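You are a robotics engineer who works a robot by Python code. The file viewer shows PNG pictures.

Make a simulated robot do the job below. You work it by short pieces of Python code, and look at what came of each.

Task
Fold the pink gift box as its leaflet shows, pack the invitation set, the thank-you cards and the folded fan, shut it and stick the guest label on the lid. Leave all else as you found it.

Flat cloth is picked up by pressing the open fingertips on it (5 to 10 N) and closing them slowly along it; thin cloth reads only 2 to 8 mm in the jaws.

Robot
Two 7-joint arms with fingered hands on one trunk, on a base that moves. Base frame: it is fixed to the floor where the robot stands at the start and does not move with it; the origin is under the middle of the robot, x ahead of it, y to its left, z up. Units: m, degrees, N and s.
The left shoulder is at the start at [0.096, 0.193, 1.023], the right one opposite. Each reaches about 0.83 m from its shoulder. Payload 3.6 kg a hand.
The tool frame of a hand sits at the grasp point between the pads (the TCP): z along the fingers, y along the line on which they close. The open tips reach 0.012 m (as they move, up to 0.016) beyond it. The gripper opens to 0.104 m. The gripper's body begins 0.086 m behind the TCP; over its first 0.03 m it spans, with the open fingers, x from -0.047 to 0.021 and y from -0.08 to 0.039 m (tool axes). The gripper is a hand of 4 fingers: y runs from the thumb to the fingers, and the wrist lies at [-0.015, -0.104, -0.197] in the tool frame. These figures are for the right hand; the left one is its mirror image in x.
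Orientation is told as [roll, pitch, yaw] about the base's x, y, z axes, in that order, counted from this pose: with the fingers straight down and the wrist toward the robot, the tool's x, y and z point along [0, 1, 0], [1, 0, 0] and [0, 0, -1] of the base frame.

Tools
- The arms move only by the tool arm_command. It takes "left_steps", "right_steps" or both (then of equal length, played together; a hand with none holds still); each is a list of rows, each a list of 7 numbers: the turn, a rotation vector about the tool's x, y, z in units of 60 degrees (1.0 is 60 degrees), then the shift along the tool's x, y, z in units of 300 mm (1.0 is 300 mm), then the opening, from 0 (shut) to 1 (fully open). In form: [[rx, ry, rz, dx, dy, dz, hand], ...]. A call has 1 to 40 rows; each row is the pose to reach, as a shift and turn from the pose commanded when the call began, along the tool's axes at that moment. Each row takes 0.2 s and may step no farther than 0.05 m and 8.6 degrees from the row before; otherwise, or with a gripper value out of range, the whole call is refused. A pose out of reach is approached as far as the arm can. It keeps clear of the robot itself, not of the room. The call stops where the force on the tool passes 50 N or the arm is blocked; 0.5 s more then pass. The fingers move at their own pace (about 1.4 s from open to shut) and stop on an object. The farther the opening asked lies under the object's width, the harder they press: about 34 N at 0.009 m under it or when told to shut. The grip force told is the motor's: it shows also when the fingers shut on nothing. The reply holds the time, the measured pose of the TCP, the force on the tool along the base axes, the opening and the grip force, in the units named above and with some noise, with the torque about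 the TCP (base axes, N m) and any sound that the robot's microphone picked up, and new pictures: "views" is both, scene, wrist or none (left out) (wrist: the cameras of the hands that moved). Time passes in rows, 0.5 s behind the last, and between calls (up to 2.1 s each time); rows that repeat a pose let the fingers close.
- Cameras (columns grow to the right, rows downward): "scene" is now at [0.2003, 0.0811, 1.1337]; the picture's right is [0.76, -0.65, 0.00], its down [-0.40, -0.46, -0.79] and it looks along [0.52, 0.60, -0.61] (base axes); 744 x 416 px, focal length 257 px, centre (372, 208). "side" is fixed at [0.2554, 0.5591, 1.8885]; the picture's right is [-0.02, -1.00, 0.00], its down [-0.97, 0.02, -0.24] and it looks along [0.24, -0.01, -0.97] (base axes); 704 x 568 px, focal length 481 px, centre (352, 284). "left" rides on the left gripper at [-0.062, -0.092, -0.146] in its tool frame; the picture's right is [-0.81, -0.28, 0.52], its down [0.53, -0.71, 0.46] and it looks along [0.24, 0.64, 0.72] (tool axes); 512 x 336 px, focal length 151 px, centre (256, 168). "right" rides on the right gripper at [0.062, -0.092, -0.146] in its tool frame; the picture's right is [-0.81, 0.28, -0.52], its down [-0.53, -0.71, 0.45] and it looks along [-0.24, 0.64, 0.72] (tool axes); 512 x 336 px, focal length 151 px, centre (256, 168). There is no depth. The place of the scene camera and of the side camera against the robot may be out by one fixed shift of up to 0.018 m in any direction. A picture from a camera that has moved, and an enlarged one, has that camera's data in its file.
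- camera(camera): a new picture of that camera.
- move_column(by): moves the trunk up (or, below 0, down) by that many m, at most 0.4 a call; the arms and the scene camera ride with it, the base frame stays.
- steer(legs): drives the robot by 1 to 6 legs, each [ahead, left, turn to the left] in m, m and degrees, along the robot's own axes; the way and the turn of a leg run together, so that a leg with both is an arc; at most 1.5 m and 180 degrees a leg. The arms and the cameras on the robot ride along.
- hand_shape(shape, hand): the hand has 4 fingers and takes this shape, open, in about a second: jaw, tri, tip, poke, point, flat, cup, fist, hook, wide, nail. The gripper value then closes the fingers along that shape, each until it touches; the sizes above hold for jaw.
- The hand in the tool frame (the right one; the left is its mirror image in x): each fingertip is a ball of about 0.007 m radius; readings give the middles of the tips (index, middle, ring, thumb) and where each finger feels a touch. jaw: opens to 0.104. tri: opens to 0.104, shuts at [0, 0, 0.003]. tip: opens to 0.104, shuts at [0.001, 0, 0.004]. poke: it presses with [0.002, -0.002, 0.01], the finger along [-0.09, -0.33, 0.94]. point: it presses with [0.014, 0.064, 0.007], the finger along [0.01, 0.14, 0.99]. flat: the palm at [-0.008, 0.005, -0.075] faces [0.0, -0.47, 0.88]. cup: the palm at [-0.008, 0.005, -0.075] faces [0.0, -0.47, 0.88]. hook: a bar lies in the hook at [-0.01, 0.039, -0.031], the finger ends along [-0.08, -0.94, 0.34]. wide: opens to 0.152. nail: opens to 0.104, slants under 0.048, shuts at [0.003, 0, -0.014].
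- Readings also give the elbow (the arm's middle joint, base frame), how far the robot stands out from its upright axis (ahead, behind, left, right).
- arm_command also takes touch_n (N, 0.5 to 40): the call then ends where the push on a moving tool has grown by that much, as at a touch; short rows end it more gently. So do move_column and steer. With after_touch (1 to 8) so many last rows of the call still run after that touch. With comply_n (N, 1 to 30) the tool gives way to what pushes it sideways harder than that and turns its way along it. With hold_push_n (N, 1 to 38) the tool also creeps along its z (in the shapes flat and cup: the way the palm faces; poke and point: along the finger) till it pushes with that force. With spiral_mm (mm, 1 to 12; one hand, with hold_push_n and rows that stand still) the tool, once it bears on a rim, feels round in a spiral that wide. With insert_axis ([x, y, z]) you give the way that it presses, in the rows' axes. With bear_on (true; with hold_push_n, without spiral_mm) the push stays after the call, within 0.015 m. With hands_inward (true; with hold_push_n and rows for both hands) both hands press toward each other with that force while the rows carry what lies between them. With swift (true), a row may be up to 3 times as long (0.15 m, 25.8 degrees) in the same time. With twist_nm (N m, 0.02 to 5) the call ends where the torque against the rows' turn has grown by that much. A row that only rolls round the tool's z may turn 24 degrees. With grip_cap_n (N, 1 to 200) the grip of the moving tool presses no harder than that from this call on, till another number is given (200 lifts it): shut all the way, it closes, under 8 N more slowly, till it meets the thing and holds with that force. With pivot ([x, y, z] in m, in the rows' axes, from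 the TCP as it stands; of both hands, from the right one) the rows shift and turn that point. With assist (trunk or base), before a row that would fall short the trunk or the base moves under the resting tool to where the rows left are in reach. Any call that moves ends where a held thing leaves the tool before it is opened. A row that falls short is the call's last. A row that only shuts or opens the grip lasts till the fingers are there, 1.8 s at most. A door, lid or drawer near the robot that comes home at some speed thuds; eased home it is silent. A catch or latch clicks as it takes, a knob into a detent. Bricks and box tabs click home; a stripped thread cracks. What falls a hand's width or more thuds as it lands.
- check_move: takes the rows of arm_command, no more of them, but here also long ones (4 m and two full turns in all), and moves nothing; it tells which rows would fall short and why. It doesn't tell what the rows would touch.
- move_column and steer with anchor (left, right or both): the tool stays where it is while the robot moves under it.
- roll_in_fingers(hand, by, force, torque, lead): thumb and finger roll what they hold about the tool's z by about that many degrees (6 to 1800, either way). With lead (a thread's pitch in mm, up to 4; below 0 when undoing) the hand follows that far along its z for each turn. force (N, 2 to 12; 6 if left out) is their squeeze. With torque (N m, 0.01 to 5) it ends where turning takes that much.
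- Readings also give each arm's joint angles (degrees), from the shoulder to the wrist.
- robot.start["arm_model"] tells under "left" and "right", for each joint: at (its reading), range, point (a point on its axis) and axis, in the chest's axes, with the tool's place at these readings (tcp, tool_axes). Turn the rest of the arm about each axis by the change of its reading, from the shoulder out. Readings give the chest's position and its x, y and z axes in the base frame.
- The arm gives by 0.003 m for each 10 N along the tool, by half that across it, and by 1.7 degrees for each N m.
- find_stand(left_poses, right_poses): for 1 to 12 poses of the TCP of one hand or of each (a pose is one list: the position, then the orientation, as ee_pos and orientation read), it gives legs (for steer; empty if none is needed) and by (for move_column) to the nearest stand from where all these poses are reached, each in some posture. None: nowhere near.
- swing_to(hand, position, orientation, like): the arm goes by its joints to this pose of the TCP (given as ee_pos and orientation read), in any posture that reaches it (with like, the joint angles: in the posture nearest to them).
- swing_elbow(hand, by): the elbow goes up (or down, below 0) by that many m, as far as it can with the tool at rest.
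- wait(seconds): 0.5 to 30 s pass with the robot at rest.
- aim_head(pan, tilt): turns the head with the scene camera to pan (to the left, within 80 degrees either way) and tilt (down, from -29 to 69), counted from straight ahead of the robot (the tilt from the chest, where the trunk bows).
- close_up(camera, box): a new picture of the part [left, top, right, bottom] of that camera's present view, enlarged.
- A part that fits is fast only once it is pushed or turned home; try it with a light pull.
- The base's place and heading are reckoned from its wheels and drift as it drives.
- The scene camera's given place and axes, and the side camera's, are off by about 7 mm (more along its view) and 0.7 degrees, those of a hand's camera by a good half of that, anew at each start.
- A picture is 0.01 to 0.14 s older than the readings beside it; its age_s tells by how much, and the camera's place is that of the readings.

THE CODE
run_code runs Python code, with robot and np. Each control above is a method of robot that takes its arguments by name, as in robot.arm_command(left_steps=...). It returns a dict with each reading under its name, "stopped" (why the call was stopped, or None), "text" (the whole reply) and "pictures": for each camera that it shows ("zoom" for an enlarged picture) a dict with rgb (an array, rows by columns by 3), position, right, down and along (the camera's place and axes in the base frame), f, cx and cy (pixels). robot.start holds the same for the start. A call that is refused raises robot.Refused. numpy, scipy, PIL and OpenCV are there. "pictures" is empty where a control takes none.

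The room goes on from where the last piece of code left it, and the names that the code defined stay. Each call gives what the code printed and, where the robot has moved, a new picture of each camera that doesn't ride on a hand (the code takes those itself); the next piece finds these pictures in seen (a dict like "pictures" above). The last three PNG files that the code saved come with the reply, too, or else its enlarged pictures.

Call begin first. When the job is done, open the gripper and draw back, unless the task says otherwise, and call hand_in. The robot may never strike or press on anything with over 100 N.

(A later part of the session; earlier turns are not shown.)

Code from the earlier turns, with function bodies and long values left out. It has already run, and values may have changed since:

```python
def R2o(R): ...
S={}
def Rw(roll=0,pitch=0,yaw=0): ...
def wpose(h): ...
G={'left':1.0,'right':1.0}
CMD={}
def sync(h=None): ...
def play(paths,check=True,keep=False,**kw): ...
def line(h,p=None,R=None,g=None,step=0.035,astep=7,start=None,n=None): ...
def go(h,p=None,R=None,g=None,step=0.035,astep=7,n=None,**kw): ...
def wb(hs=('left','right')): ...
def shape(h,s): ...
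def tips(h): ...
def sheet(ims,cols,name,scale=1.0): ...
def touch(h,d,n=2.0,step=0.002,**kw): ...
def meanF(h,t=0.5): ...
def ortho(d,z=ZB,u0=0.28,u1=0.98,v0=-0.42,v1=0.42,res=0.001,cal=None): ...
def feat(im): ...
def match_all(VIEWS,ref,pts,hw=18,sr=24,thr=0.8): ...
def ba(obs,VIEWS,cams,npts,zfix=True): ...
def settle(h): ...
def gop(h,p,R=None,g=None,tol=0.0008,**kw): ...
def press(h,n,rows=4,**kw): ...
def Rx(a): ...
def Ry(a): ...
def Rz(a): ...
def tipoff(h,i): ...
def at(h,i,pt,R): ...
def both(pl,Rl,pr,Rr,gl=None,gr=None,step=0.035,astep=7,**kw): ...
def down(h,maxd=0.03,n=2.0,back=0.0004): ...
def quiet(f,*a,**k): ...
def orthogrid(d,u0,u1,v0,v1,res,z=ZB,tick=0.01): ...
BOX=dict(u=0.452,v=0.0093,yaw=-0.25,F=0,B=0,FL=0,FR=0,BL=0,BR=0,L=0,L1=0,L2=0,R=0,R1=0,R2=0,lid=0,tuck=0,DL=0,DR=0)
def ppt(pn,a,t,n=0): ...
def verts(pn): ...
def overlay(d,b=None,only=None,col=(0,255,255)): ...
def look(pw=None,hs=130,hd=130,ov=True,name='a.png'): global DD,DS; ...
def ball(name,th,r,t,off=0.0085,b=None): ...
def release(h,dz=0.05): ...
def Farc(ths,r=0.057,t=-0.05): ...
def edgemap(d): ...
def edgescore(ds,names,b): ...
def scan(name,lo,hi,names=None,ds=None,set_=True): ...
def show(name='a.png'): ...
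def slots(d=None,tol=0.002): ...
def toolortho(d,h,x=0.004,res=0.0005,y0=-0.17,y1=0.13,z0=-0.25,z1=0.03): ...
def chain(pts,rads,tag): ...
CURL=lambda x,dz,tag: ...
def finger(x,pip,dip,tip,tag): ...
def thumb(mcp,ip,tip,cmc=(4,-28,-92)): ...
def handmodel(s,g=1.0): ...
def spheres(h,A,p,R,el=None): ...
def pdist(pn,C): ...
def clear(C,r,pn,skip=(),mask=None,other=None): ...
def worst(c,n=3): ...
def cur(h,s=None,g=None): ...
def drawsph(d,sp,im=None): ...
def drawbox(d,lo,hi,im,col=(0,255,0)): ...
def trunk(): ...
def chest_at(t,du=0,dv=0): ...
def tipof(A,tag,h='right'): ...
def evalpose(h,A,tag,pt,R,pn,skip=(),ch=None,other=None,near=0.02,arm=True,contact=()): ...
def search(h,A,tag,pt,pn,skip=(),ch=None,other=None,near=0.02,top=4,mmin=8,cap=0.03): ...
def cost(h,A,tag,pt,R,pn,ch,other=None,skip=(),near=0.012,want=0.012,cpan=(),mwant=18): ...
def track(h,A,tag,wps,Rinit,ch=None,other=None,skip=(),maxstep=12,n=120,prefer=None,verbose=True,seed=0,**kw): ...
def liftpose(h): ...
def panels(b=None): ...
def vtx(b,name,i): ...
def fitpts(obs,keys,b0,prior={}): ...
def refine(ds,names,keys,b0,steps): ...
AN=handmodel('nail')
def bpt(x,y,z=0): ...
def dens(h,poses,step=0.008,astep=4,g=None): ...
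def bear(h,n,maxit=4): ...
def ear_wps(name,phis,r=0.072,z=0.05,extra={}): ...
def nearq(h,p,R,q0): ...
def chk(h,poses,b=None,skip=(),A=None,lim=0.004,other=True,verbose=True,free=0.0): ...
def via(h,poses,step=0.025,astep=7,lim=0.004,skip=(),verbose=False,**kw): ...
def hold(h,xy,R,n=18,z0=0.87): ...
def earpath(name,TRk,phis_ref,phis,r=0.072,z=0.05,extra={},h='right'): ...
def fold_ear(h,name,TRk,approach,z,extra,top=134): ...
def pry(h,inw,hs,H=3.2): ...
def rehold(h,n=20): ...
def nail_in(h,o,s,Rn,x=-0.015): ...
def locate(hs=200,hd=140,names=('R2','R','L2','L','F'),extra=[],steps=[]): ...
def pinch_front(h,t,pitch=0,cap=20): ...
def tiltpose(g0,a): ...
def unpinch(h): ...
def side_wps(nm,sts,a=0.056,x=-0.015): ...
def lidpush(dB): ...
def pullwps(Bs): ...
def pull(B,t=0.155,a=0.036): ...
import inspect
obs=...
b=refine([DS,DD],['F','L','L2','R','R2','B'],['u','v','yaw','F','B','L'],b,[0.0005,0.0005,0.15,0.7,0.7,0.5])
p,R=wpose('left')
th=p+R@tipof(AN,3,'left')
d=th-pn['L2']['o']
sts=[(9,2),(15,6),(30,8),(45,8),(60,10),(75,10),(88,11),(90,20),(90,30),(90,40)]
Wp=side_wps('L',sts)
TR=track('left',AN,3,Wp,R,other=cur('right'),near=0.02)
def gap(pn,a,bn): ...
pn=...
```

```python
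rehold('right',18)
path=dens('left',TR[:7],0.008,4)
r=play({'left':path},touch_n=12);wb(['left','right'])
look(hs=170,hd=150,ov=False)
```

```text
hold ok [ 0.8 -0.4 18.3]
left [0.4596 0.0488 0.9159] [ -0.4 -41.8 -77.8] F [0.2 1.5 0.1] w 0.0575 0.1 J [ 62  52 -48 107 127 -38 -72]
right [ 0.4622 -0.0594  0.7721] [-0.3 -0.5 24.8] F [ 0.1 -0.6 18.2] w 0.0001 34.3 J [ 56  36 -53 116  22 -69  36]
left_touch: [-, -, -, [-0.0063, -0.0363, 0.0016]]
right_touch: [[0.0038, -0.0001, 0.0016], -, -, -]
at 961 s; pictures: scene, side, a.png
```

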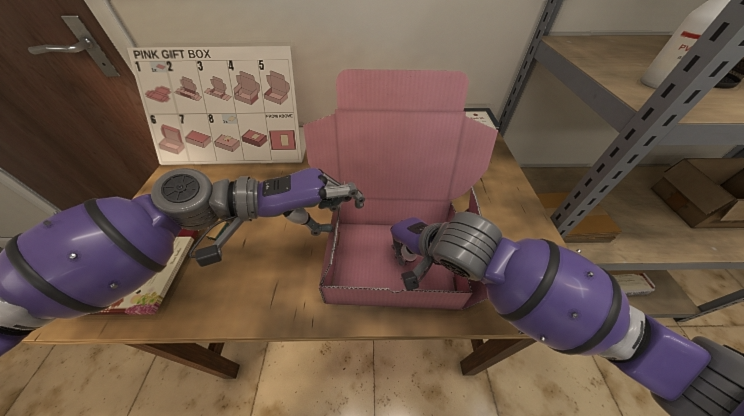

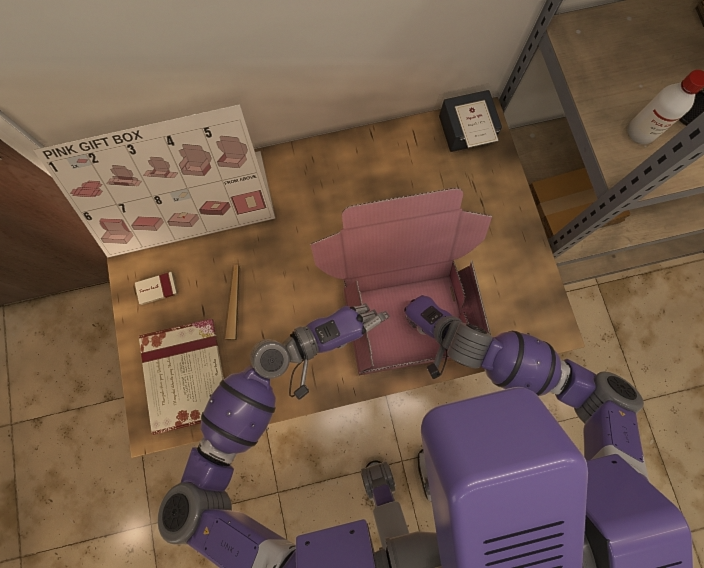

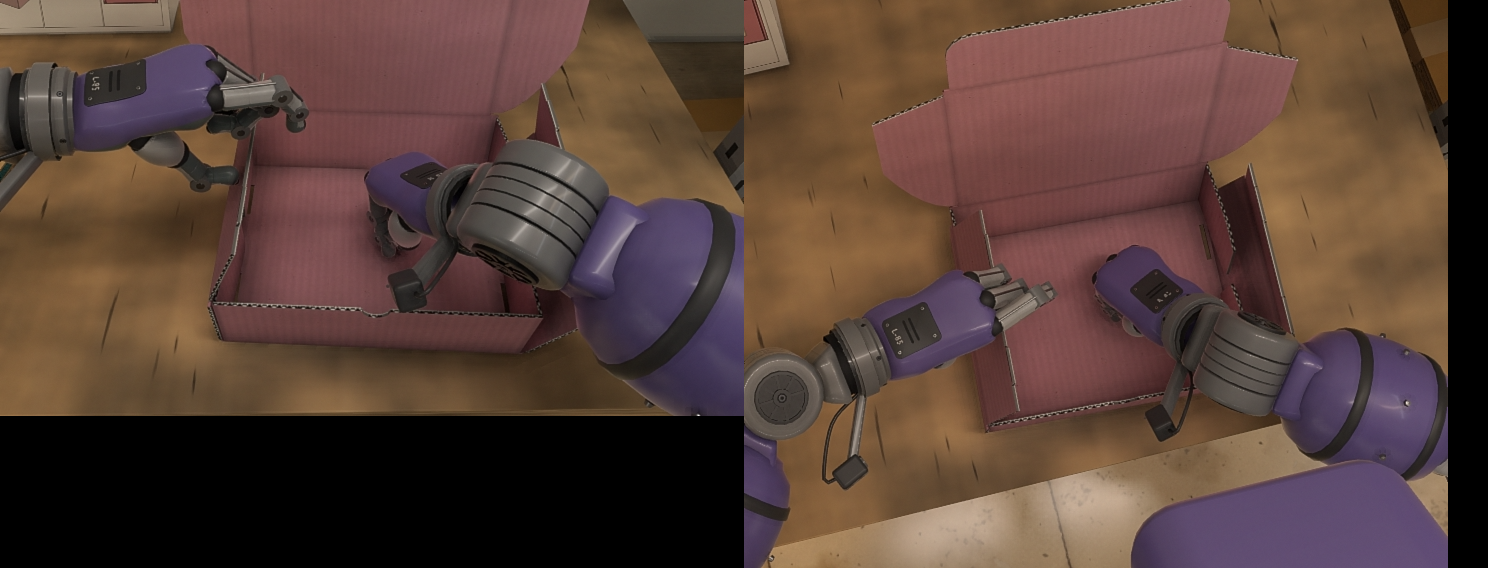

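```python
for k in (7,8,9):
    r=play({'left':dens('left',[TR[k]],0.006,4)},touch_n=10,keep=True);print(k,meanF('left').round(1),meanF('right').round(1))
    if r['stopped']: break
BOX.update(L=90,L1=40,L2=40)
look(hs=110,hd=100,ov=False)
```

```text
7 [-0.1  2.6  1.1] [ 1.1 -0.4 18.4]
8 [-0.   2.1  1.8] [ 1.1 -0.7 18.2]
9 [0.6 1.4 2.5] [ 0.8 -0.7 18. ]
at 968 s; pictures: scene, side, a.png
```

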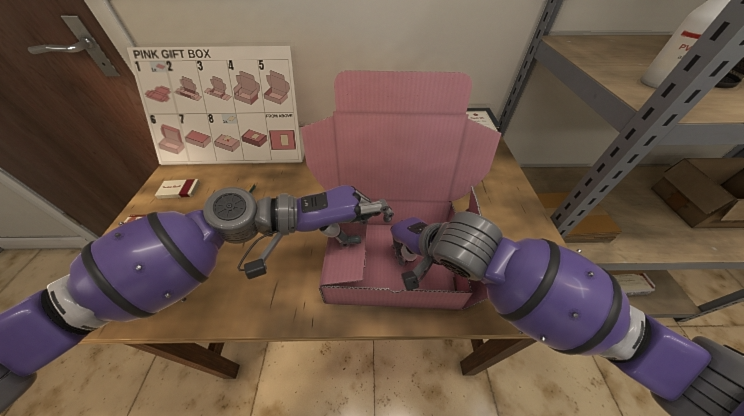

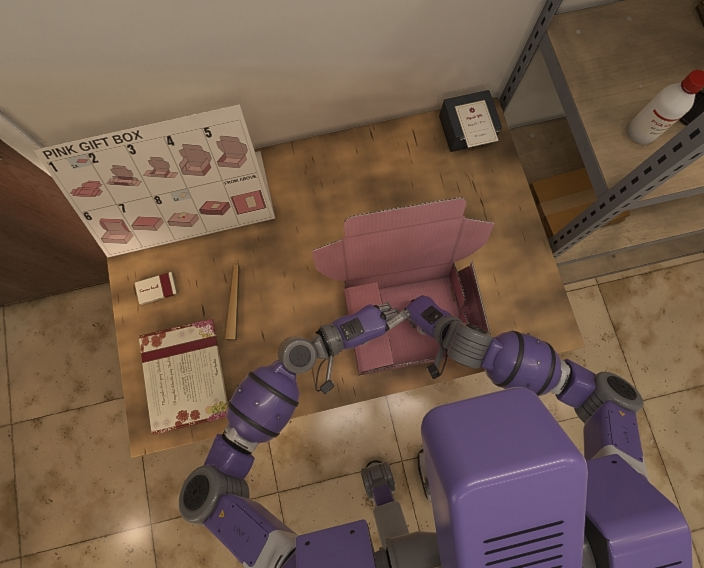

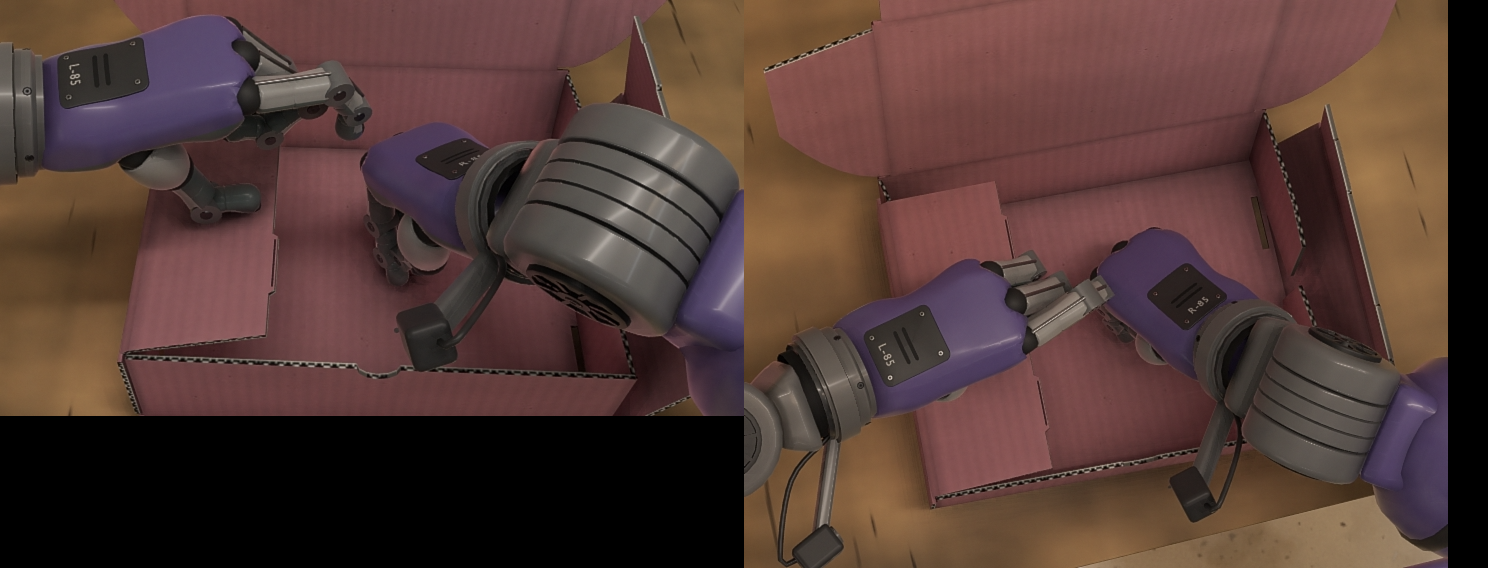

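```python
poses=[TR[8],TR[7],TR[6],(TR[6][0]+[0,0.05,0.0],TR[6][1]),(TR[6][0]+[0,0.13,0.01],TR[6][1])]
r=play({'left':dens('left',poses,0.012,4)});wb(['left','right'])
look(hs=150,hd=130,ov=False)
b=dict(BOX,L=62,L1=23,L2=23,B=84)
b=refine([DS,DD],['L','L2'],['L','L1','L2'],b,[3,4,4]);b=refine([DS,DD],['B','lid','DL','DR','tuck'],['B','lid'],b,[1.5,1.5]);BOX.update(b)
sheet([overlay(DS),overlay(DD)],2,'a.png')
```

```text
left [0.4632 0.1791 0.9247] [ -0.4 -41.7 -77.7] F [-0.4 -0.5 -0.4] w 0.0575 0.1 J [ 54  62 -34  96 143 -57 -86]
right [ 0.4622 -0.0594  0.7721] [-0.2 -0.5 24.8] F [ 1.5  0.4 19. ] w 0.0001 33.9 J [ 55  36 -53 116  22 -69  36]
right_touch: [[0.0039, 0.0003, 0.0008], -, -, -]
{'L': 64.4027, 'L1': 19.7446, 'L2': 24.7} 1.18
{'B': 80.5329, 'lid': -3.7535} 0.46
at 973 s; pictures: scene, side, a.png
```

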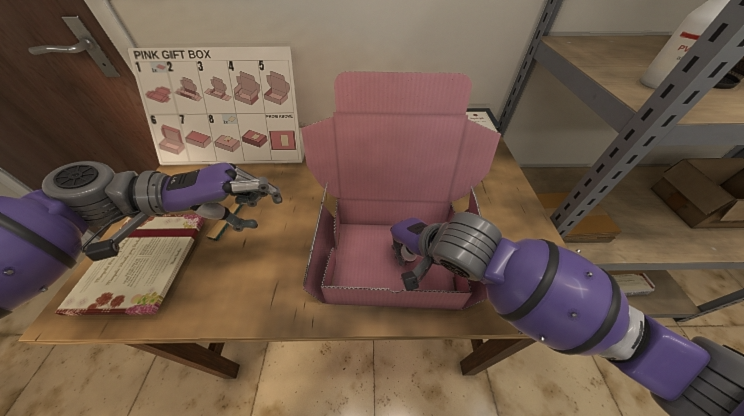

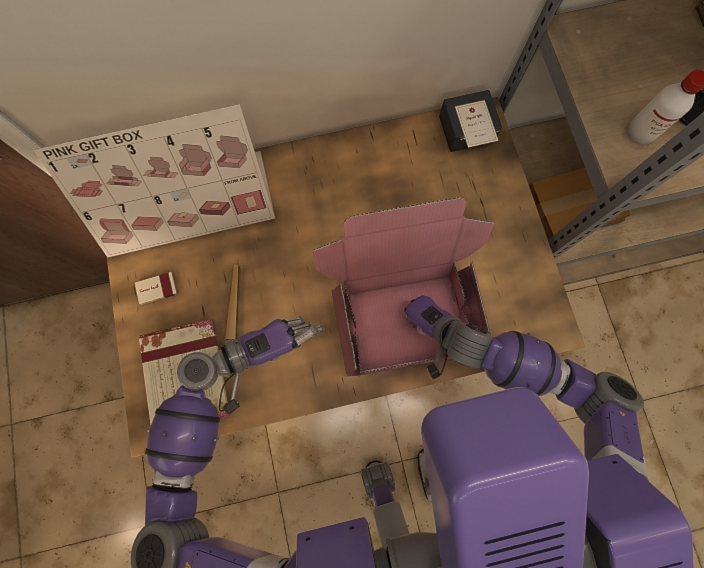

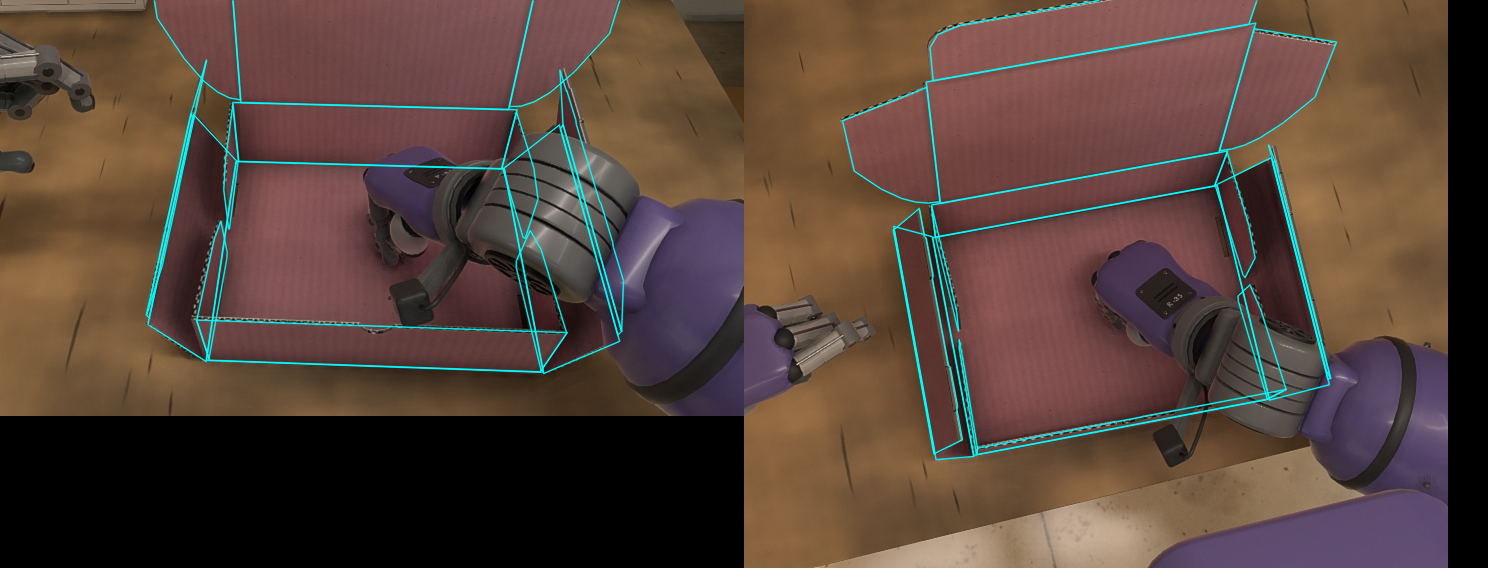

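```python
def roll_pose(nm,th,psi,af=0.040,at=0.038,x=0.0,off=0.0088,minpsi=70):
    def cen(th,psi):
        b=dict(BOX);b[nm]=th;b[nm+'1']=b[nm+'2']=psi/2;pn=panels(b)
        return ppt(pn[nm+'2'],af,x,-off),ppt(pn[nm],at,x,-off),pn
    f,t,pn=cen(th,psi)
    f2,t2,_=cen(90,max(psi,minpsi)) if (th<90 or psi<minpsi) else (f,t,None)
    y=(f2-t2);dist=np.linalg.norm(y);y/=dist
    ex=Rz(BOX['yaw'])[:,0];xx=ex if nm=='L' else -ex
    z=np.cross(xx,y);R=np.array([xx,y,z]).T
    g=(dist/2-0.0075)/0.052
    p=f-y*dist/2-z*0.003
    return p,R,g,pn
def roll_check(h,nm,sts,**kw):
    q=np.array(S[h+'_joint angles']);o=cur('left' if h=='right' else 'right');out=[]
    for th,psi in sts:
        p,R,g,pn=roll_pose(nm,th,psi,**kw);q2,m,el=nearq(h,p,R,q);q=q if q2 is None else q2
        C,r,tg=spheres(h,handmodel('jaw',g),p,R,el)
        print((th,psi),p.round(3),R2o(R).round(),'g %.2f m %d'%(g,m),worst(clear(C,r,pn,(),None,o),6),q.round());out.append((p,R,g))
    return out
STS=[(64,44),(75,50),(88,58),(90,70),(90,85),(90,100),(90,115),(90,130),(90,145),(90,160),(90,170),(90,180)]
RP=roll_check('left','L',STS)
```

```text
(64, 44) [0.473 0.144 0.846] [  0. -53. -93.] g 0.61 m 22 L2:-1 L1:33 L:38 table:45 BL:47 inv:49 [  60.   39.  -37.   63.  141.  -85. -103.]
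(75, 50) [0.472 0.118 0.848] [  0. -53. -93.] g 0.61 m 21 L2:-1 L:26 L1:27 BL:36 FL:46 table:47 [  60.   39.  -41.   67.  143.  -80. -103.]
(88, 58) [0.47  0.087 0.842] [  0. -53. -93.] g 0.61 m 24 L2:-1 L:9 FL:15 BL:19 L1:24 table:41 [  59.   36.  -40.   69.  140.  -76. -101.]
(90, 70) [0.47  0.077 0.834] [  0. -53. -93.] g 0.61 m 25 L2:-1 L:1 FL:6 BL:10 L1:26 base:31 [  59.   35.  -40.   68.  139.  -76. -102.]
(90, 85) [0.47  0.074 0.829] [  0. -45. -93.] g 0.57 m 34 L2:-1 L:0 FL:6 BL:10 L1:24 base:31 [ 58.  36. -39.  74. 129. -72. -95.]
(90, 100) [0.47  0.073 0.824] [  0. -37. -93.] g 0.51 m 44 L2:-1 L:0 FL:6 BL:10 L1:22 base:31 [ 58.  36. -37.  80. 119. -70. -87.]
(90, 115) [0.47  0.073 0.818] [  0. -29. -93.] g 0.45 m 44 L2:-1 L:0 FL:6 BL:10 L1:19 base:31 [ 59.  35. -36.  84. 109. -70. -79.]
(90, 130) [0.47  0.074 0.813] [  0. -21. -93.] g 0.38 m 42 L2:-1 L:0 FL:6 BL:10 L1:16 base:31 [ 59.  34. -36.  88.  98. -72. -71.]
(90, 145) [0.47  0.077 0.808] [  0. -13. -93.] g 0.30 m 42 L2:-1 L:0 FL:6 BL:10 L1:12 base:31 [ 63.  35. -41.  91.  91. -73. -63.]
(90, 160) [0.47  0.08  0.805] [  0.  -4. -93.] g 0.21 m 40 L2:-1 L:0 FL:6 L1:9 BL:10 base:31 [ 67.  35. -46.  93.  83. -75. -56.]
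(90, 170) [0.47  0.083 0.803] [  0.   3. -93.] g 0.15 m 35 L2:-1 L:0 FL:6 BL:6 L1:6 base:27 [ 68.  33. -46.  94.  76. -79. -52.]
(90, 180) [0.47  0.086 0.801] [  0.  10. -93.] g 0.09 m 29 BL:-1 L2:-0 L:0 FL:1 L1:3 base:25 [ 68.  30. -46.  95.  69. -86. -48.]
at 973 s; pictures: none, as the robot has not moved
```

```python
KW=dict(af=0.038,at=0.036)
def roll_rows(h,nm,sts,**kw):
    out=[];g0=G[h]
    for th,psi in sts:
        p,R,g,_=roll_pose(nm,th,psi,**kw)
        if abs(g-g0)>=0.034: g0=g
        out.append((p,R,g0))
    return out
shape('left','jaw')
p0,R0,g0,_=roll_pose('L',64,44,**KW);print(p0,R2o(R0),g0)
via('left',[(p0+[0,0.04,0.03],R0,g0)],lim=0.003)
via('left',[(p0+[0,0.015,0.003],R0,g0)],lim=0.003)
rehold('right',18)
rows=roll_rows('left','L',[(64,44),(70,47),(76,50),(82,54),(88,58),(90,64),(90,70)],**KW)
r=play({'left':dens('left',rows,0.006,4)},touch_n=12,grip_cap_n=20);wb(['left','right'])
BOX.update(L=90,L1=35,L2=35)
look(bpt(0,0.08,0.05),hs=110,hd=100,ov=False)
```

```text
[0.4727 0.1438 0.8435] [0. 0. 0.] 0.6091394292859776
hold ok [ 1.  -0.2 17.4]
stopped: stopped in row 21 (left hand): the force on the tool changed by as much as was asked; the commanded pose now lies on the row's line, as far along as the tool got
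left [0.5197 0.1991 0.7727] [ 0.2 -0.2 -0.1] F [ 0.6 -0.5  2.2] w 0.0629 0.2 J [ 59  47 -50 109  24 -68  52]
right [ 0.4624 -0.0588  0.7729] [-0.1 -0.8 24.8] F [-0.7  0.8  3. ] w 0.0001 34.1 J [ 56  36 -53 116  22 -70  36]
left_touch: [[-0.0097, 0.042, 0.0124], [0.0067, 0.0386, 0.0126], -, [-0.0044, -0.0447, 0.0108]]
at 984 s; pictures: scene, side, a.png
```

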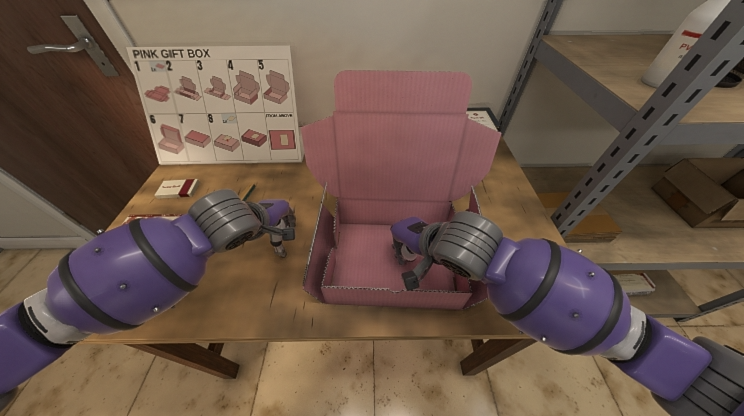

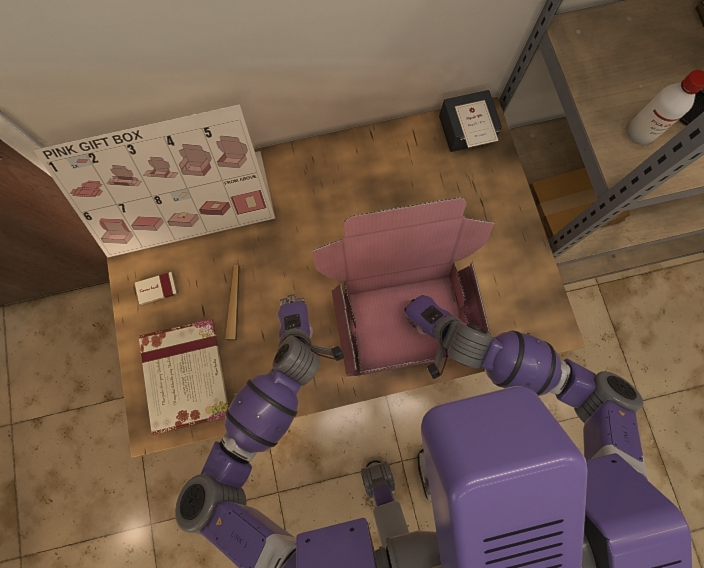

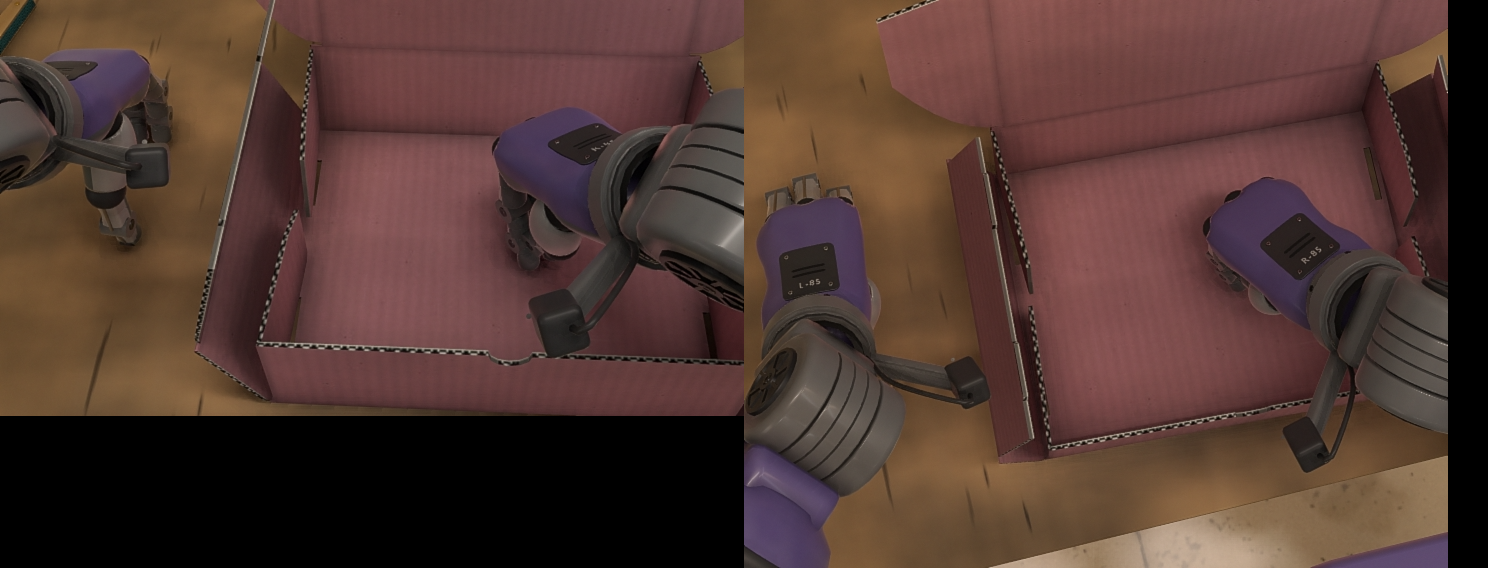

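```python
import types,dis
def used():
    names=set()
    def walk(c):
        for i in dis.get_instructions(c):
            if i.opname in('LOAD_GLOBAL','LOAD_NAME'): names.add(i.argval)
        for k in c.co_consts:
            if isinstance(k,types.CodeType): walk(k)
    for k,v in list(globals().items()):
        if isinstance(v,types.FunctionType) and v.__globals__ is globals(): walk(v.__code__)
    return sorted(n for n in names if n in globals() and not isinstance(globals()[n],(types.FunctionType,types.ModuleType,type)))
print(used())
R0=np.array([[0,1,0],[1,0,0],[0,0,-1.]]).T
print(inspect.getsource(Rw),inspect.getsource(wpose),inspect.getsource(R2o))
sync('left');sync('right');wb()
```

```text
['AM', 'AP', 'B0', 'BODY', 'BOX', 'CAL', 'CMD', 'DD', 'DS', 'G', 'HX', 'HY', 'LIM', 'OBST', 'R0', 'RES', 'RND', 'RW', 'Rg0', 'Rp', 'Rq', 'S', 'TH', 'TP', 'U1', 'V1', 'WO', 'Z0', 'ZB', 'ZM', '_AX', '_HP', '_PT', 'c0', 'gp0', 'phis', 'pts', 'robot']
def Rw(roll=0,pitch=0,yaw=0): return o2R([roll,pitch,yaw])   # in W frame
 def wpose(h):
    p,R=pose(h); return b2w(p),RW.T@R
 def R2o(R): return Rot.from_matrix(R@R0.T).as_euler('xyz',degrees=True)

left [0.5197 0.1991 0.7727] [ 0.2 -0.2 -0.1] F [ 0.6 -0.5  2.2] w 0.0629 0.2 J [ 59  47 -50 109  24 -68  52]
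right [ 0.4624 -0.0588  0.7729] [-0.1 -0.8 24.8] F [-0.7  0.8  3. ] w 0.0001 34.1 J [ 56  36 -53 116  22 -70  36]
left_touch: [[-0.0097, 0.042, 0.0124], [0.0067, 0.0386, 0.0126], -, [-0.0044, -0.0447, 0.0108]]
at 984 s; pictures: none, as the robot has not moved
```

```python
import copy
_FROZ={k:copy.deepcopy(globals()[k]) for k in ['R0','RW','WO','HX','HY','ZB','ZM','BODY','LIM','_AX','_HP','_PT','RES']}
def guard():
    for k,v in _FROZ.items():
        a=globals()[k]
        if isinstance(v,dict): ok=isinstance(a,dict) and all(np.array_equal(np.array(a[j]),np.array(v[j])) for j in v)
        else: ok=np.array_equal(np.array(a),np.array(v))
        if not ok: raise RuntimeError('constant changed: '+k)
_play0=play
def play(paths,check=True,keep=False,**kw):
    guard(); return _play0(paths,check=check,keep=keep,**kw)
guard()
BOX.update(L=64.4,L1=19.7,L2=24.7)
pa,Ra=CMD['left'];go('left',pa+[0,0.01,0.05],Ra,step=0.012)
ps,Rs,gs,_=roll_pose('L',64,44,**KW);print(ps,R2o(Rs),gs)
via('left',[(np.array([0.50,0.235,0.87]),Ra,gs),(ps+[0,0.07,0.03],Rs,gs),(ps+[0,0.015,0.003],Rs,gs)],lim=0.003,verbose=True);wb()
look(bpt(0,0.08,0.05),hs=110,hd=100)
```

```text
[0.4727 0.1438 0.8435] [  0.     -55.     -92.5519] 0.6091394292859776
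clear L2:15 L1:35 inv:38
left [0.4737 0.161  0.8467] [  0.  -54.8 -92.6] F [ 0.7  0.1 -0.9] w 0.0628 0.1 J [  58   38  -31   60  138  -90 -102]
right [ 0.4626 -0.0588  0.7729] [-0.1 -0.8 24.8] F [-0.3 -1.3  4.1] w 0.0001 34.5 J [ 56  36 -53 116  22 -69  36]
at 990 s; pictures: scene, side, a.png
```

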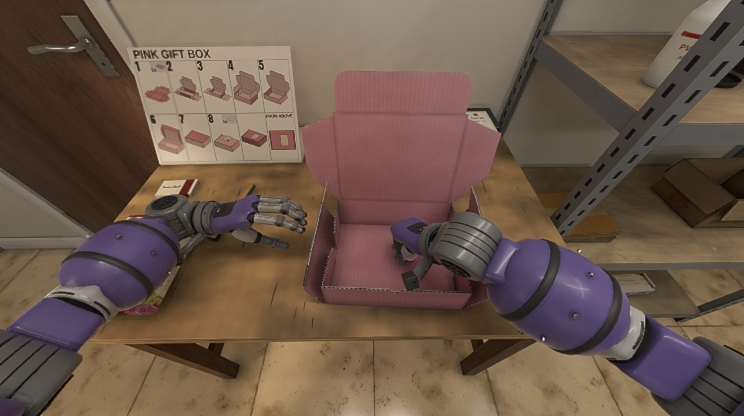

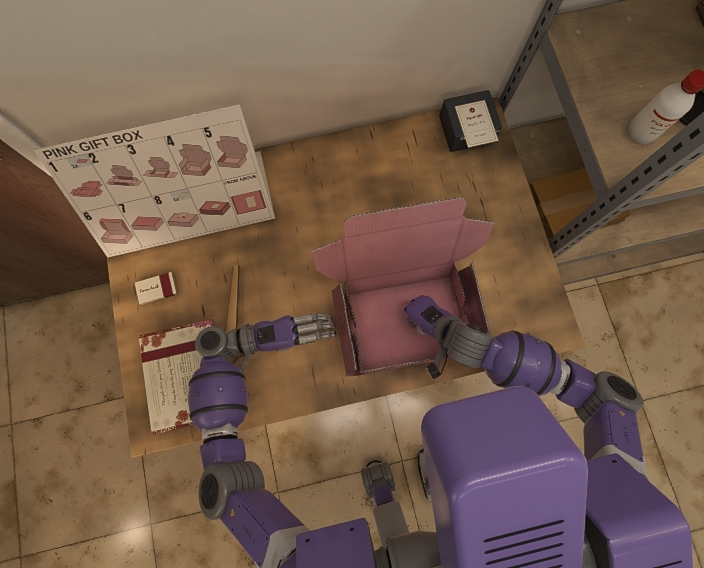

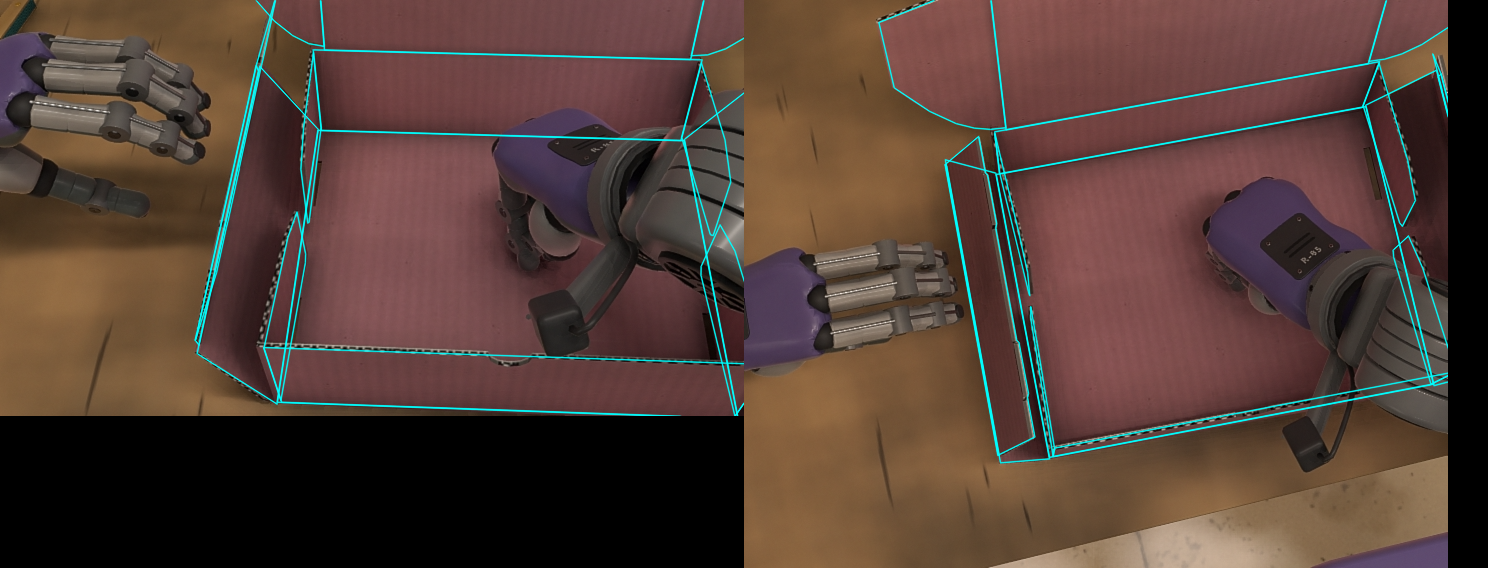

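```python
rehold('right',18)
rows=roll_rows('left','L',[(64,44),(70,47),(76,50),(82,54),(88,58),(90,64),(90,70)],**KW)
r=play({'left':dens('left',rows,0.006,4)},touch_n=12,grip_cap_n=20,keep=True);wb(['left','right'])
BOX.update(L=90,L1=35,L2=35)
look(bpt(0,0.08,0.05),hs=110,hd=100,ov=False)
```

```text
bear [-0.8 -0.1 16.2] [ 0.4624 -0.0586  0.7716]
left [0.4676 0.0804 0.8354] [  0.4 -55.4 -92.8] F [0.2 4.1 3.5] w 0.0627 0.2 J [  56   32  -34   68  135  -79 -101]
right [ 0.4624 -0.0586  0.7716] [-0.1 -1.1 24.9] F [-0.4 -0.4 16.2] w 0.0001 34.1 J [ 55  36 -53 116  22 -69  36]
left_touch: [-, [0.0102, 0.0384, 0.0118], -, [0.0, -0.0363, 0.0075]]
right_touch: [[0.0039, -0.0001, 0.002], -, -, -]
at 1000 s; pictures: scene, side, a.png
```

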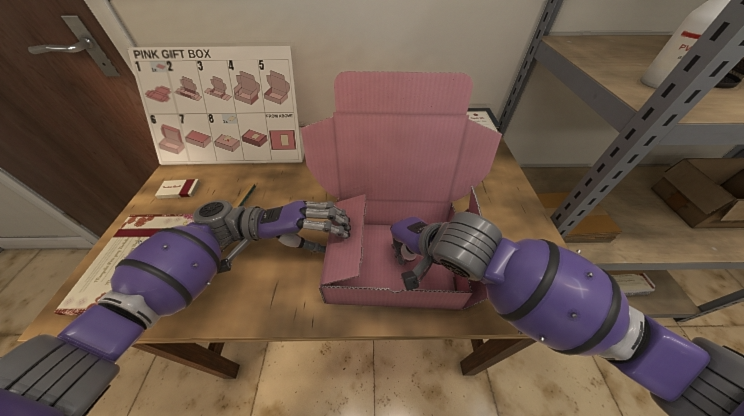

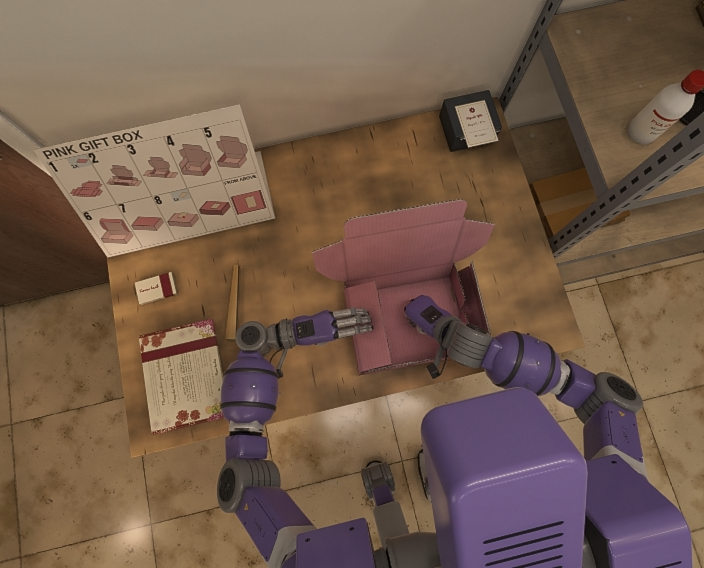

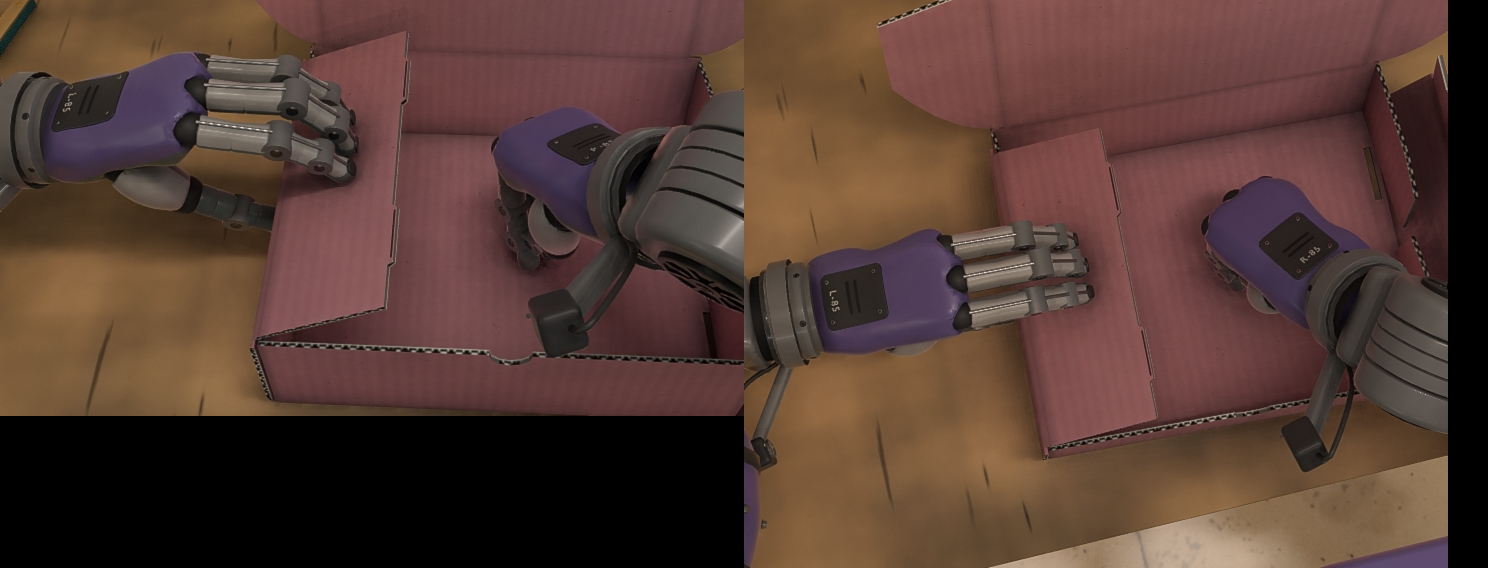

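```python
def roll_to(h,nm,psis,dy=0.0,**kw):
    rows=roll_rows(h,nm,[(90,s) for s in psis],**KW)
    ey=Rz(BOX['yaw'])[:,1]*(1 if nm=='L' else -1)
    rows=[(p+ey*dy,R,g) for p,R,g in rows]
    path=[]
    prev=CMD[h]
    for e in rows:
        for w in line(h,e[0],e[1],None,0.004,3,start=prev): path.append((w[0],w[1],e[2]))
        prev=e
    r=play({h:path},touch_n=14,keep=True,**kw);BOX[nm+'1']=BOX[nm+'2']=psis[-1]/2
    wb(['left','right']);print([l for l in r['text'].split('\n') if 'sound' in l.lower() or 'click' in l.lower()]);return r
r=roll_to('left','L',[80,88,96,105,115],dy=0.001)
look(bpt(0,0.08,0.05),hs=110,hd=100,ov=False)
```

```text
left [0.4683 0.0747 0.822 ] [  0.2 -33.  -92.7] F [0.3 1.  3.2] w 0.0516 5.4 J [ 61  39 -43  83 119 -66 -84]
right [ 0.4624 -0.0586  0.7716] [-0.1 -1.2 24.9] F [-0.9 -0.6 15.6] w 0.0001 33.9 J [ 55  36 -53 116  22 -69  36]
left_touch: [[-0.006, 0.0306, 0.008], [0.0137, 0.032, 0.0115], -, [0.0005, -0.0273, 0.0075]]
right_touch: [[0.0037, 0.0, 0.0013], -, -, -]
[]
at 1002 s; pictures: scene, side, a.png
```

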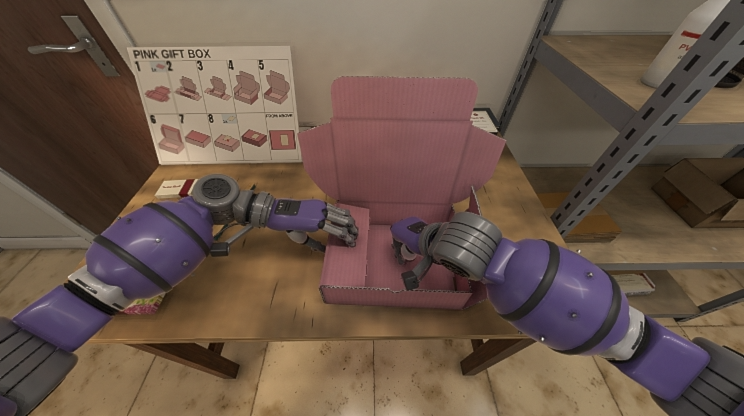

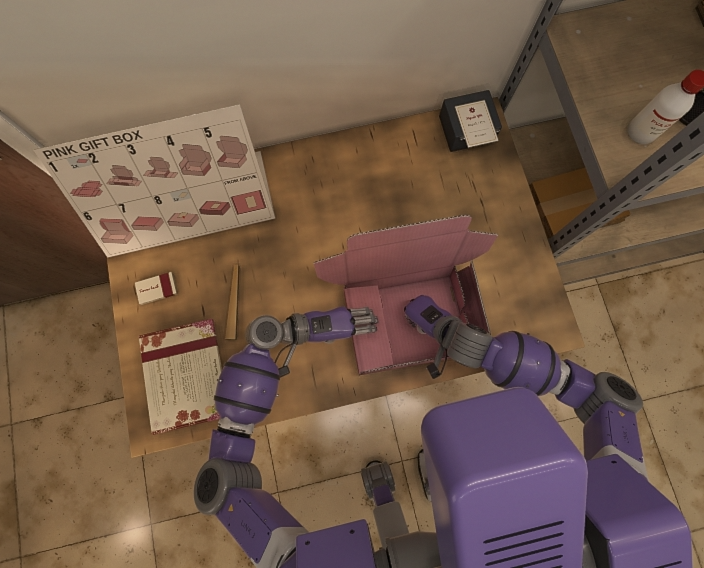

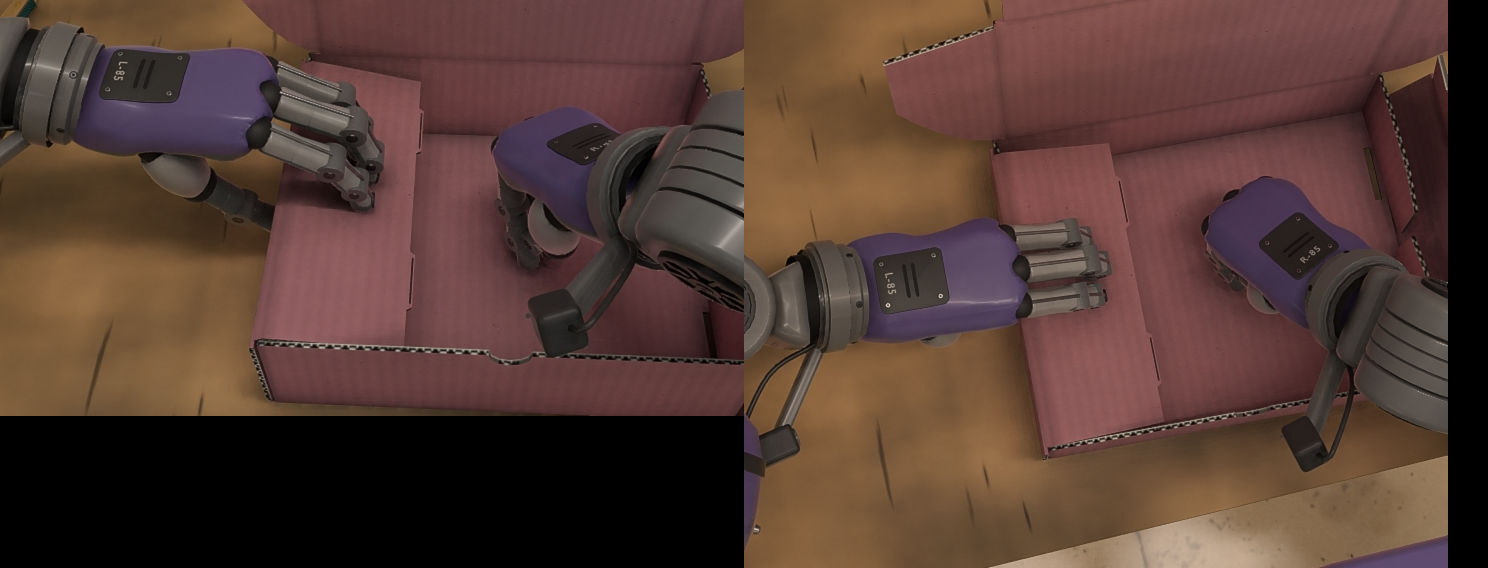

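```python
BOX.update(B=88)
r=roll_to('left','L',[125,135,145,153,160],dy=0.001);print(tips('left'))
look(bpt(0,0.08,0.03),hs=90,hd=80,ov=False)
```

```text
stopped: stopped in row 7 (left hand): the held thing left the tool; the commanded pose is now the measured one
left [0.468  0.0756 0.8138] [  0.3 -19.6 -92.9] F [-0.5  0.5  2.1] w 0.0437 5.3 J [ 67  41 -50  90 106 -64 -71]
right [ 0.4642 -0.0594  0.7724] [ 0.  -1.2 24.9] F [ 0.6 -1.4  2.7] w 0.0001 34.1 J [ 55  36 -53 116  22 -69  36]
left_touch: [[-0.0063, 0.025, 0.0075], [0.0106, 0.0258, 0.0083], [0.0269, 0.022, 0.0048], [0.0004, -0.0215, 0.0059]]
[]
[[0.4605 0.0461 0.8204]
 [0.4772 0.0448 0.8202]
 [0.4943 0.0489 0.8222]
 [0.469  0.1004 0.8022]]
at 1004 s; pictures: scene, side, a.png
```

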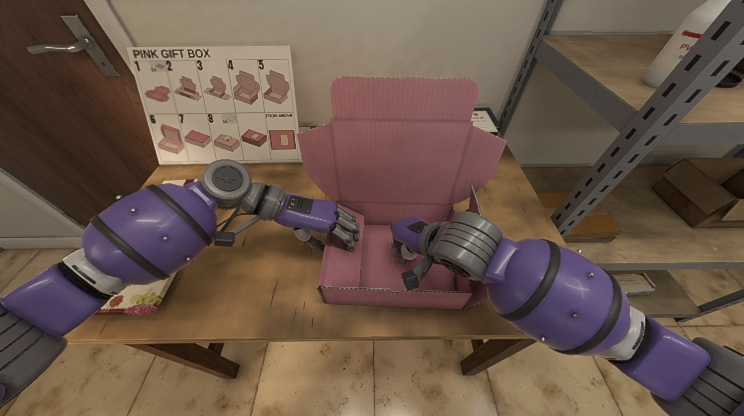

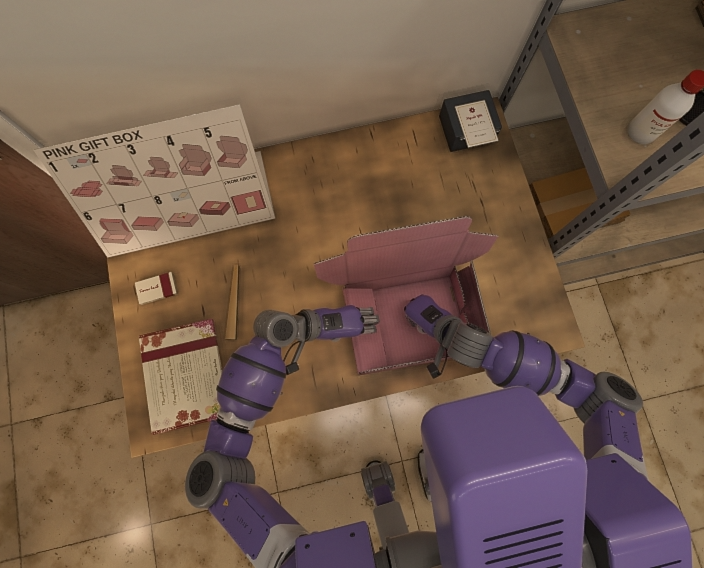

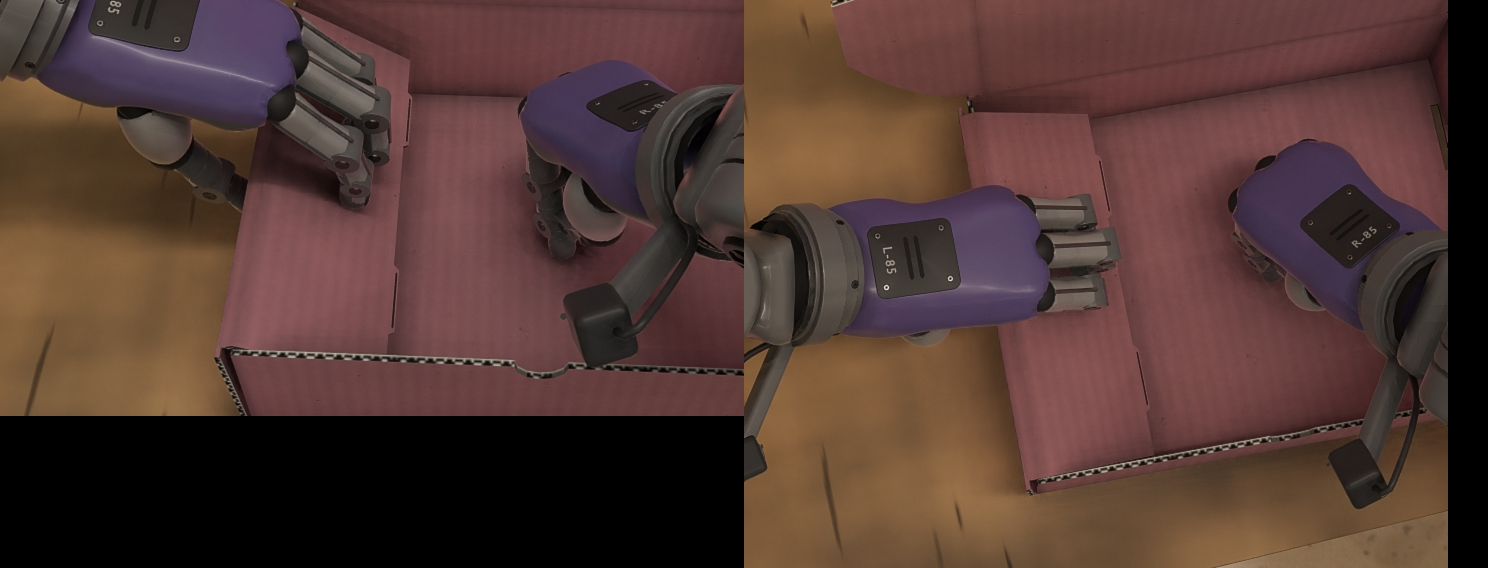

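```python
G['left']=0.39
rehold('right',18)
for s in (140,150,158):
    r=roll_to('left','L',[s],dy=0.0005)
    if r['stopped']: rehold('right',18)
print(tips('left'))
look(bpt(0,0.08,0.03),hs=90,hd=80,ov=False)
```

```text
bear [-0.  -0.5 17.8] [ 0.4654 -0.0595  0.7709]
left [0.4692 0.0783 0.8108] [ -0.1 -19.8 -92.3] F [-0.4  2.1  3.9] w 0.0381 4.8 J [ 67  41 -49  88 106 -64 -71]
right [ 0.4653 -0.0595  0.7709] [-0.  -1.8 24.9] F [-0.3 -1.3 17.1] w 0.0001 33.8 J [ 55  36 -53 116  22 -68  36]
left_touch: [[-0.0069, 0.0207, 0.0062], [0.0106, 0.0204, 0.0066], [0.0271, 0.0193, 0.0029], [-0.0006, -0.0183, 0.0048]]
right_touch: [[0.0038, -0.0001, 0.001], -, -, -]
[]
left [0.4687 0.0796 0.8081] [  0.  -14.9 -92.3] F [-1.4  2.6  2.7] w 0.0357 9.2 J [ 69  41 -52  90 101 -64 -66]
right [ 0.4653 -0.0595  0.7709] [-0.  -1.8 24.9] F [-0.4 -1.3 17.7] w 0.0001 34.4 J [ 55  36 -53 116  22 -68  36]
left_touch: [[-0.0063, 0.0181, 0.0063], [0.0107, 0.0183, 0.0054], [0.0266, 0.0169, 0.003], [-0.0013, -0.0157, 0.0035]]
right_touch: [[0.0042, -0.0014, 0.0006], -, -, -]
[]
left [0.4693 0.0829 0.8041] [ -0.3 -10.8 -92.1] F [0.2 6.4 0.3] w 0.0245 15.0 J [ 71  41 -54  91  97 -65 -62]
right [ 0.4654 -0.0594  0.7709] [-0.  -1.8 24.9] F [ 0.  -0.9 17.7] w 0.0001 34.3 J [ 55  36 -53 116  22 -68  36]
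left_touch: [[-0.0057, 0.0096, 0.0035], [0.0107, 0.0097, 0.0027], -, [-0.001, -0.0107, 0.0023]]
right_touch: [[0.0038, -0.002, 0.001], -, -, -]
[]
[[0.4625 0.0681 0.8039]
 [0.4801 0.0659 0.8039]
 [0.4954 0.0644 0.8085]
 [0.4694 0.0981 0.7995]]
at 1015 s; pictures: scene, side, a.png
```

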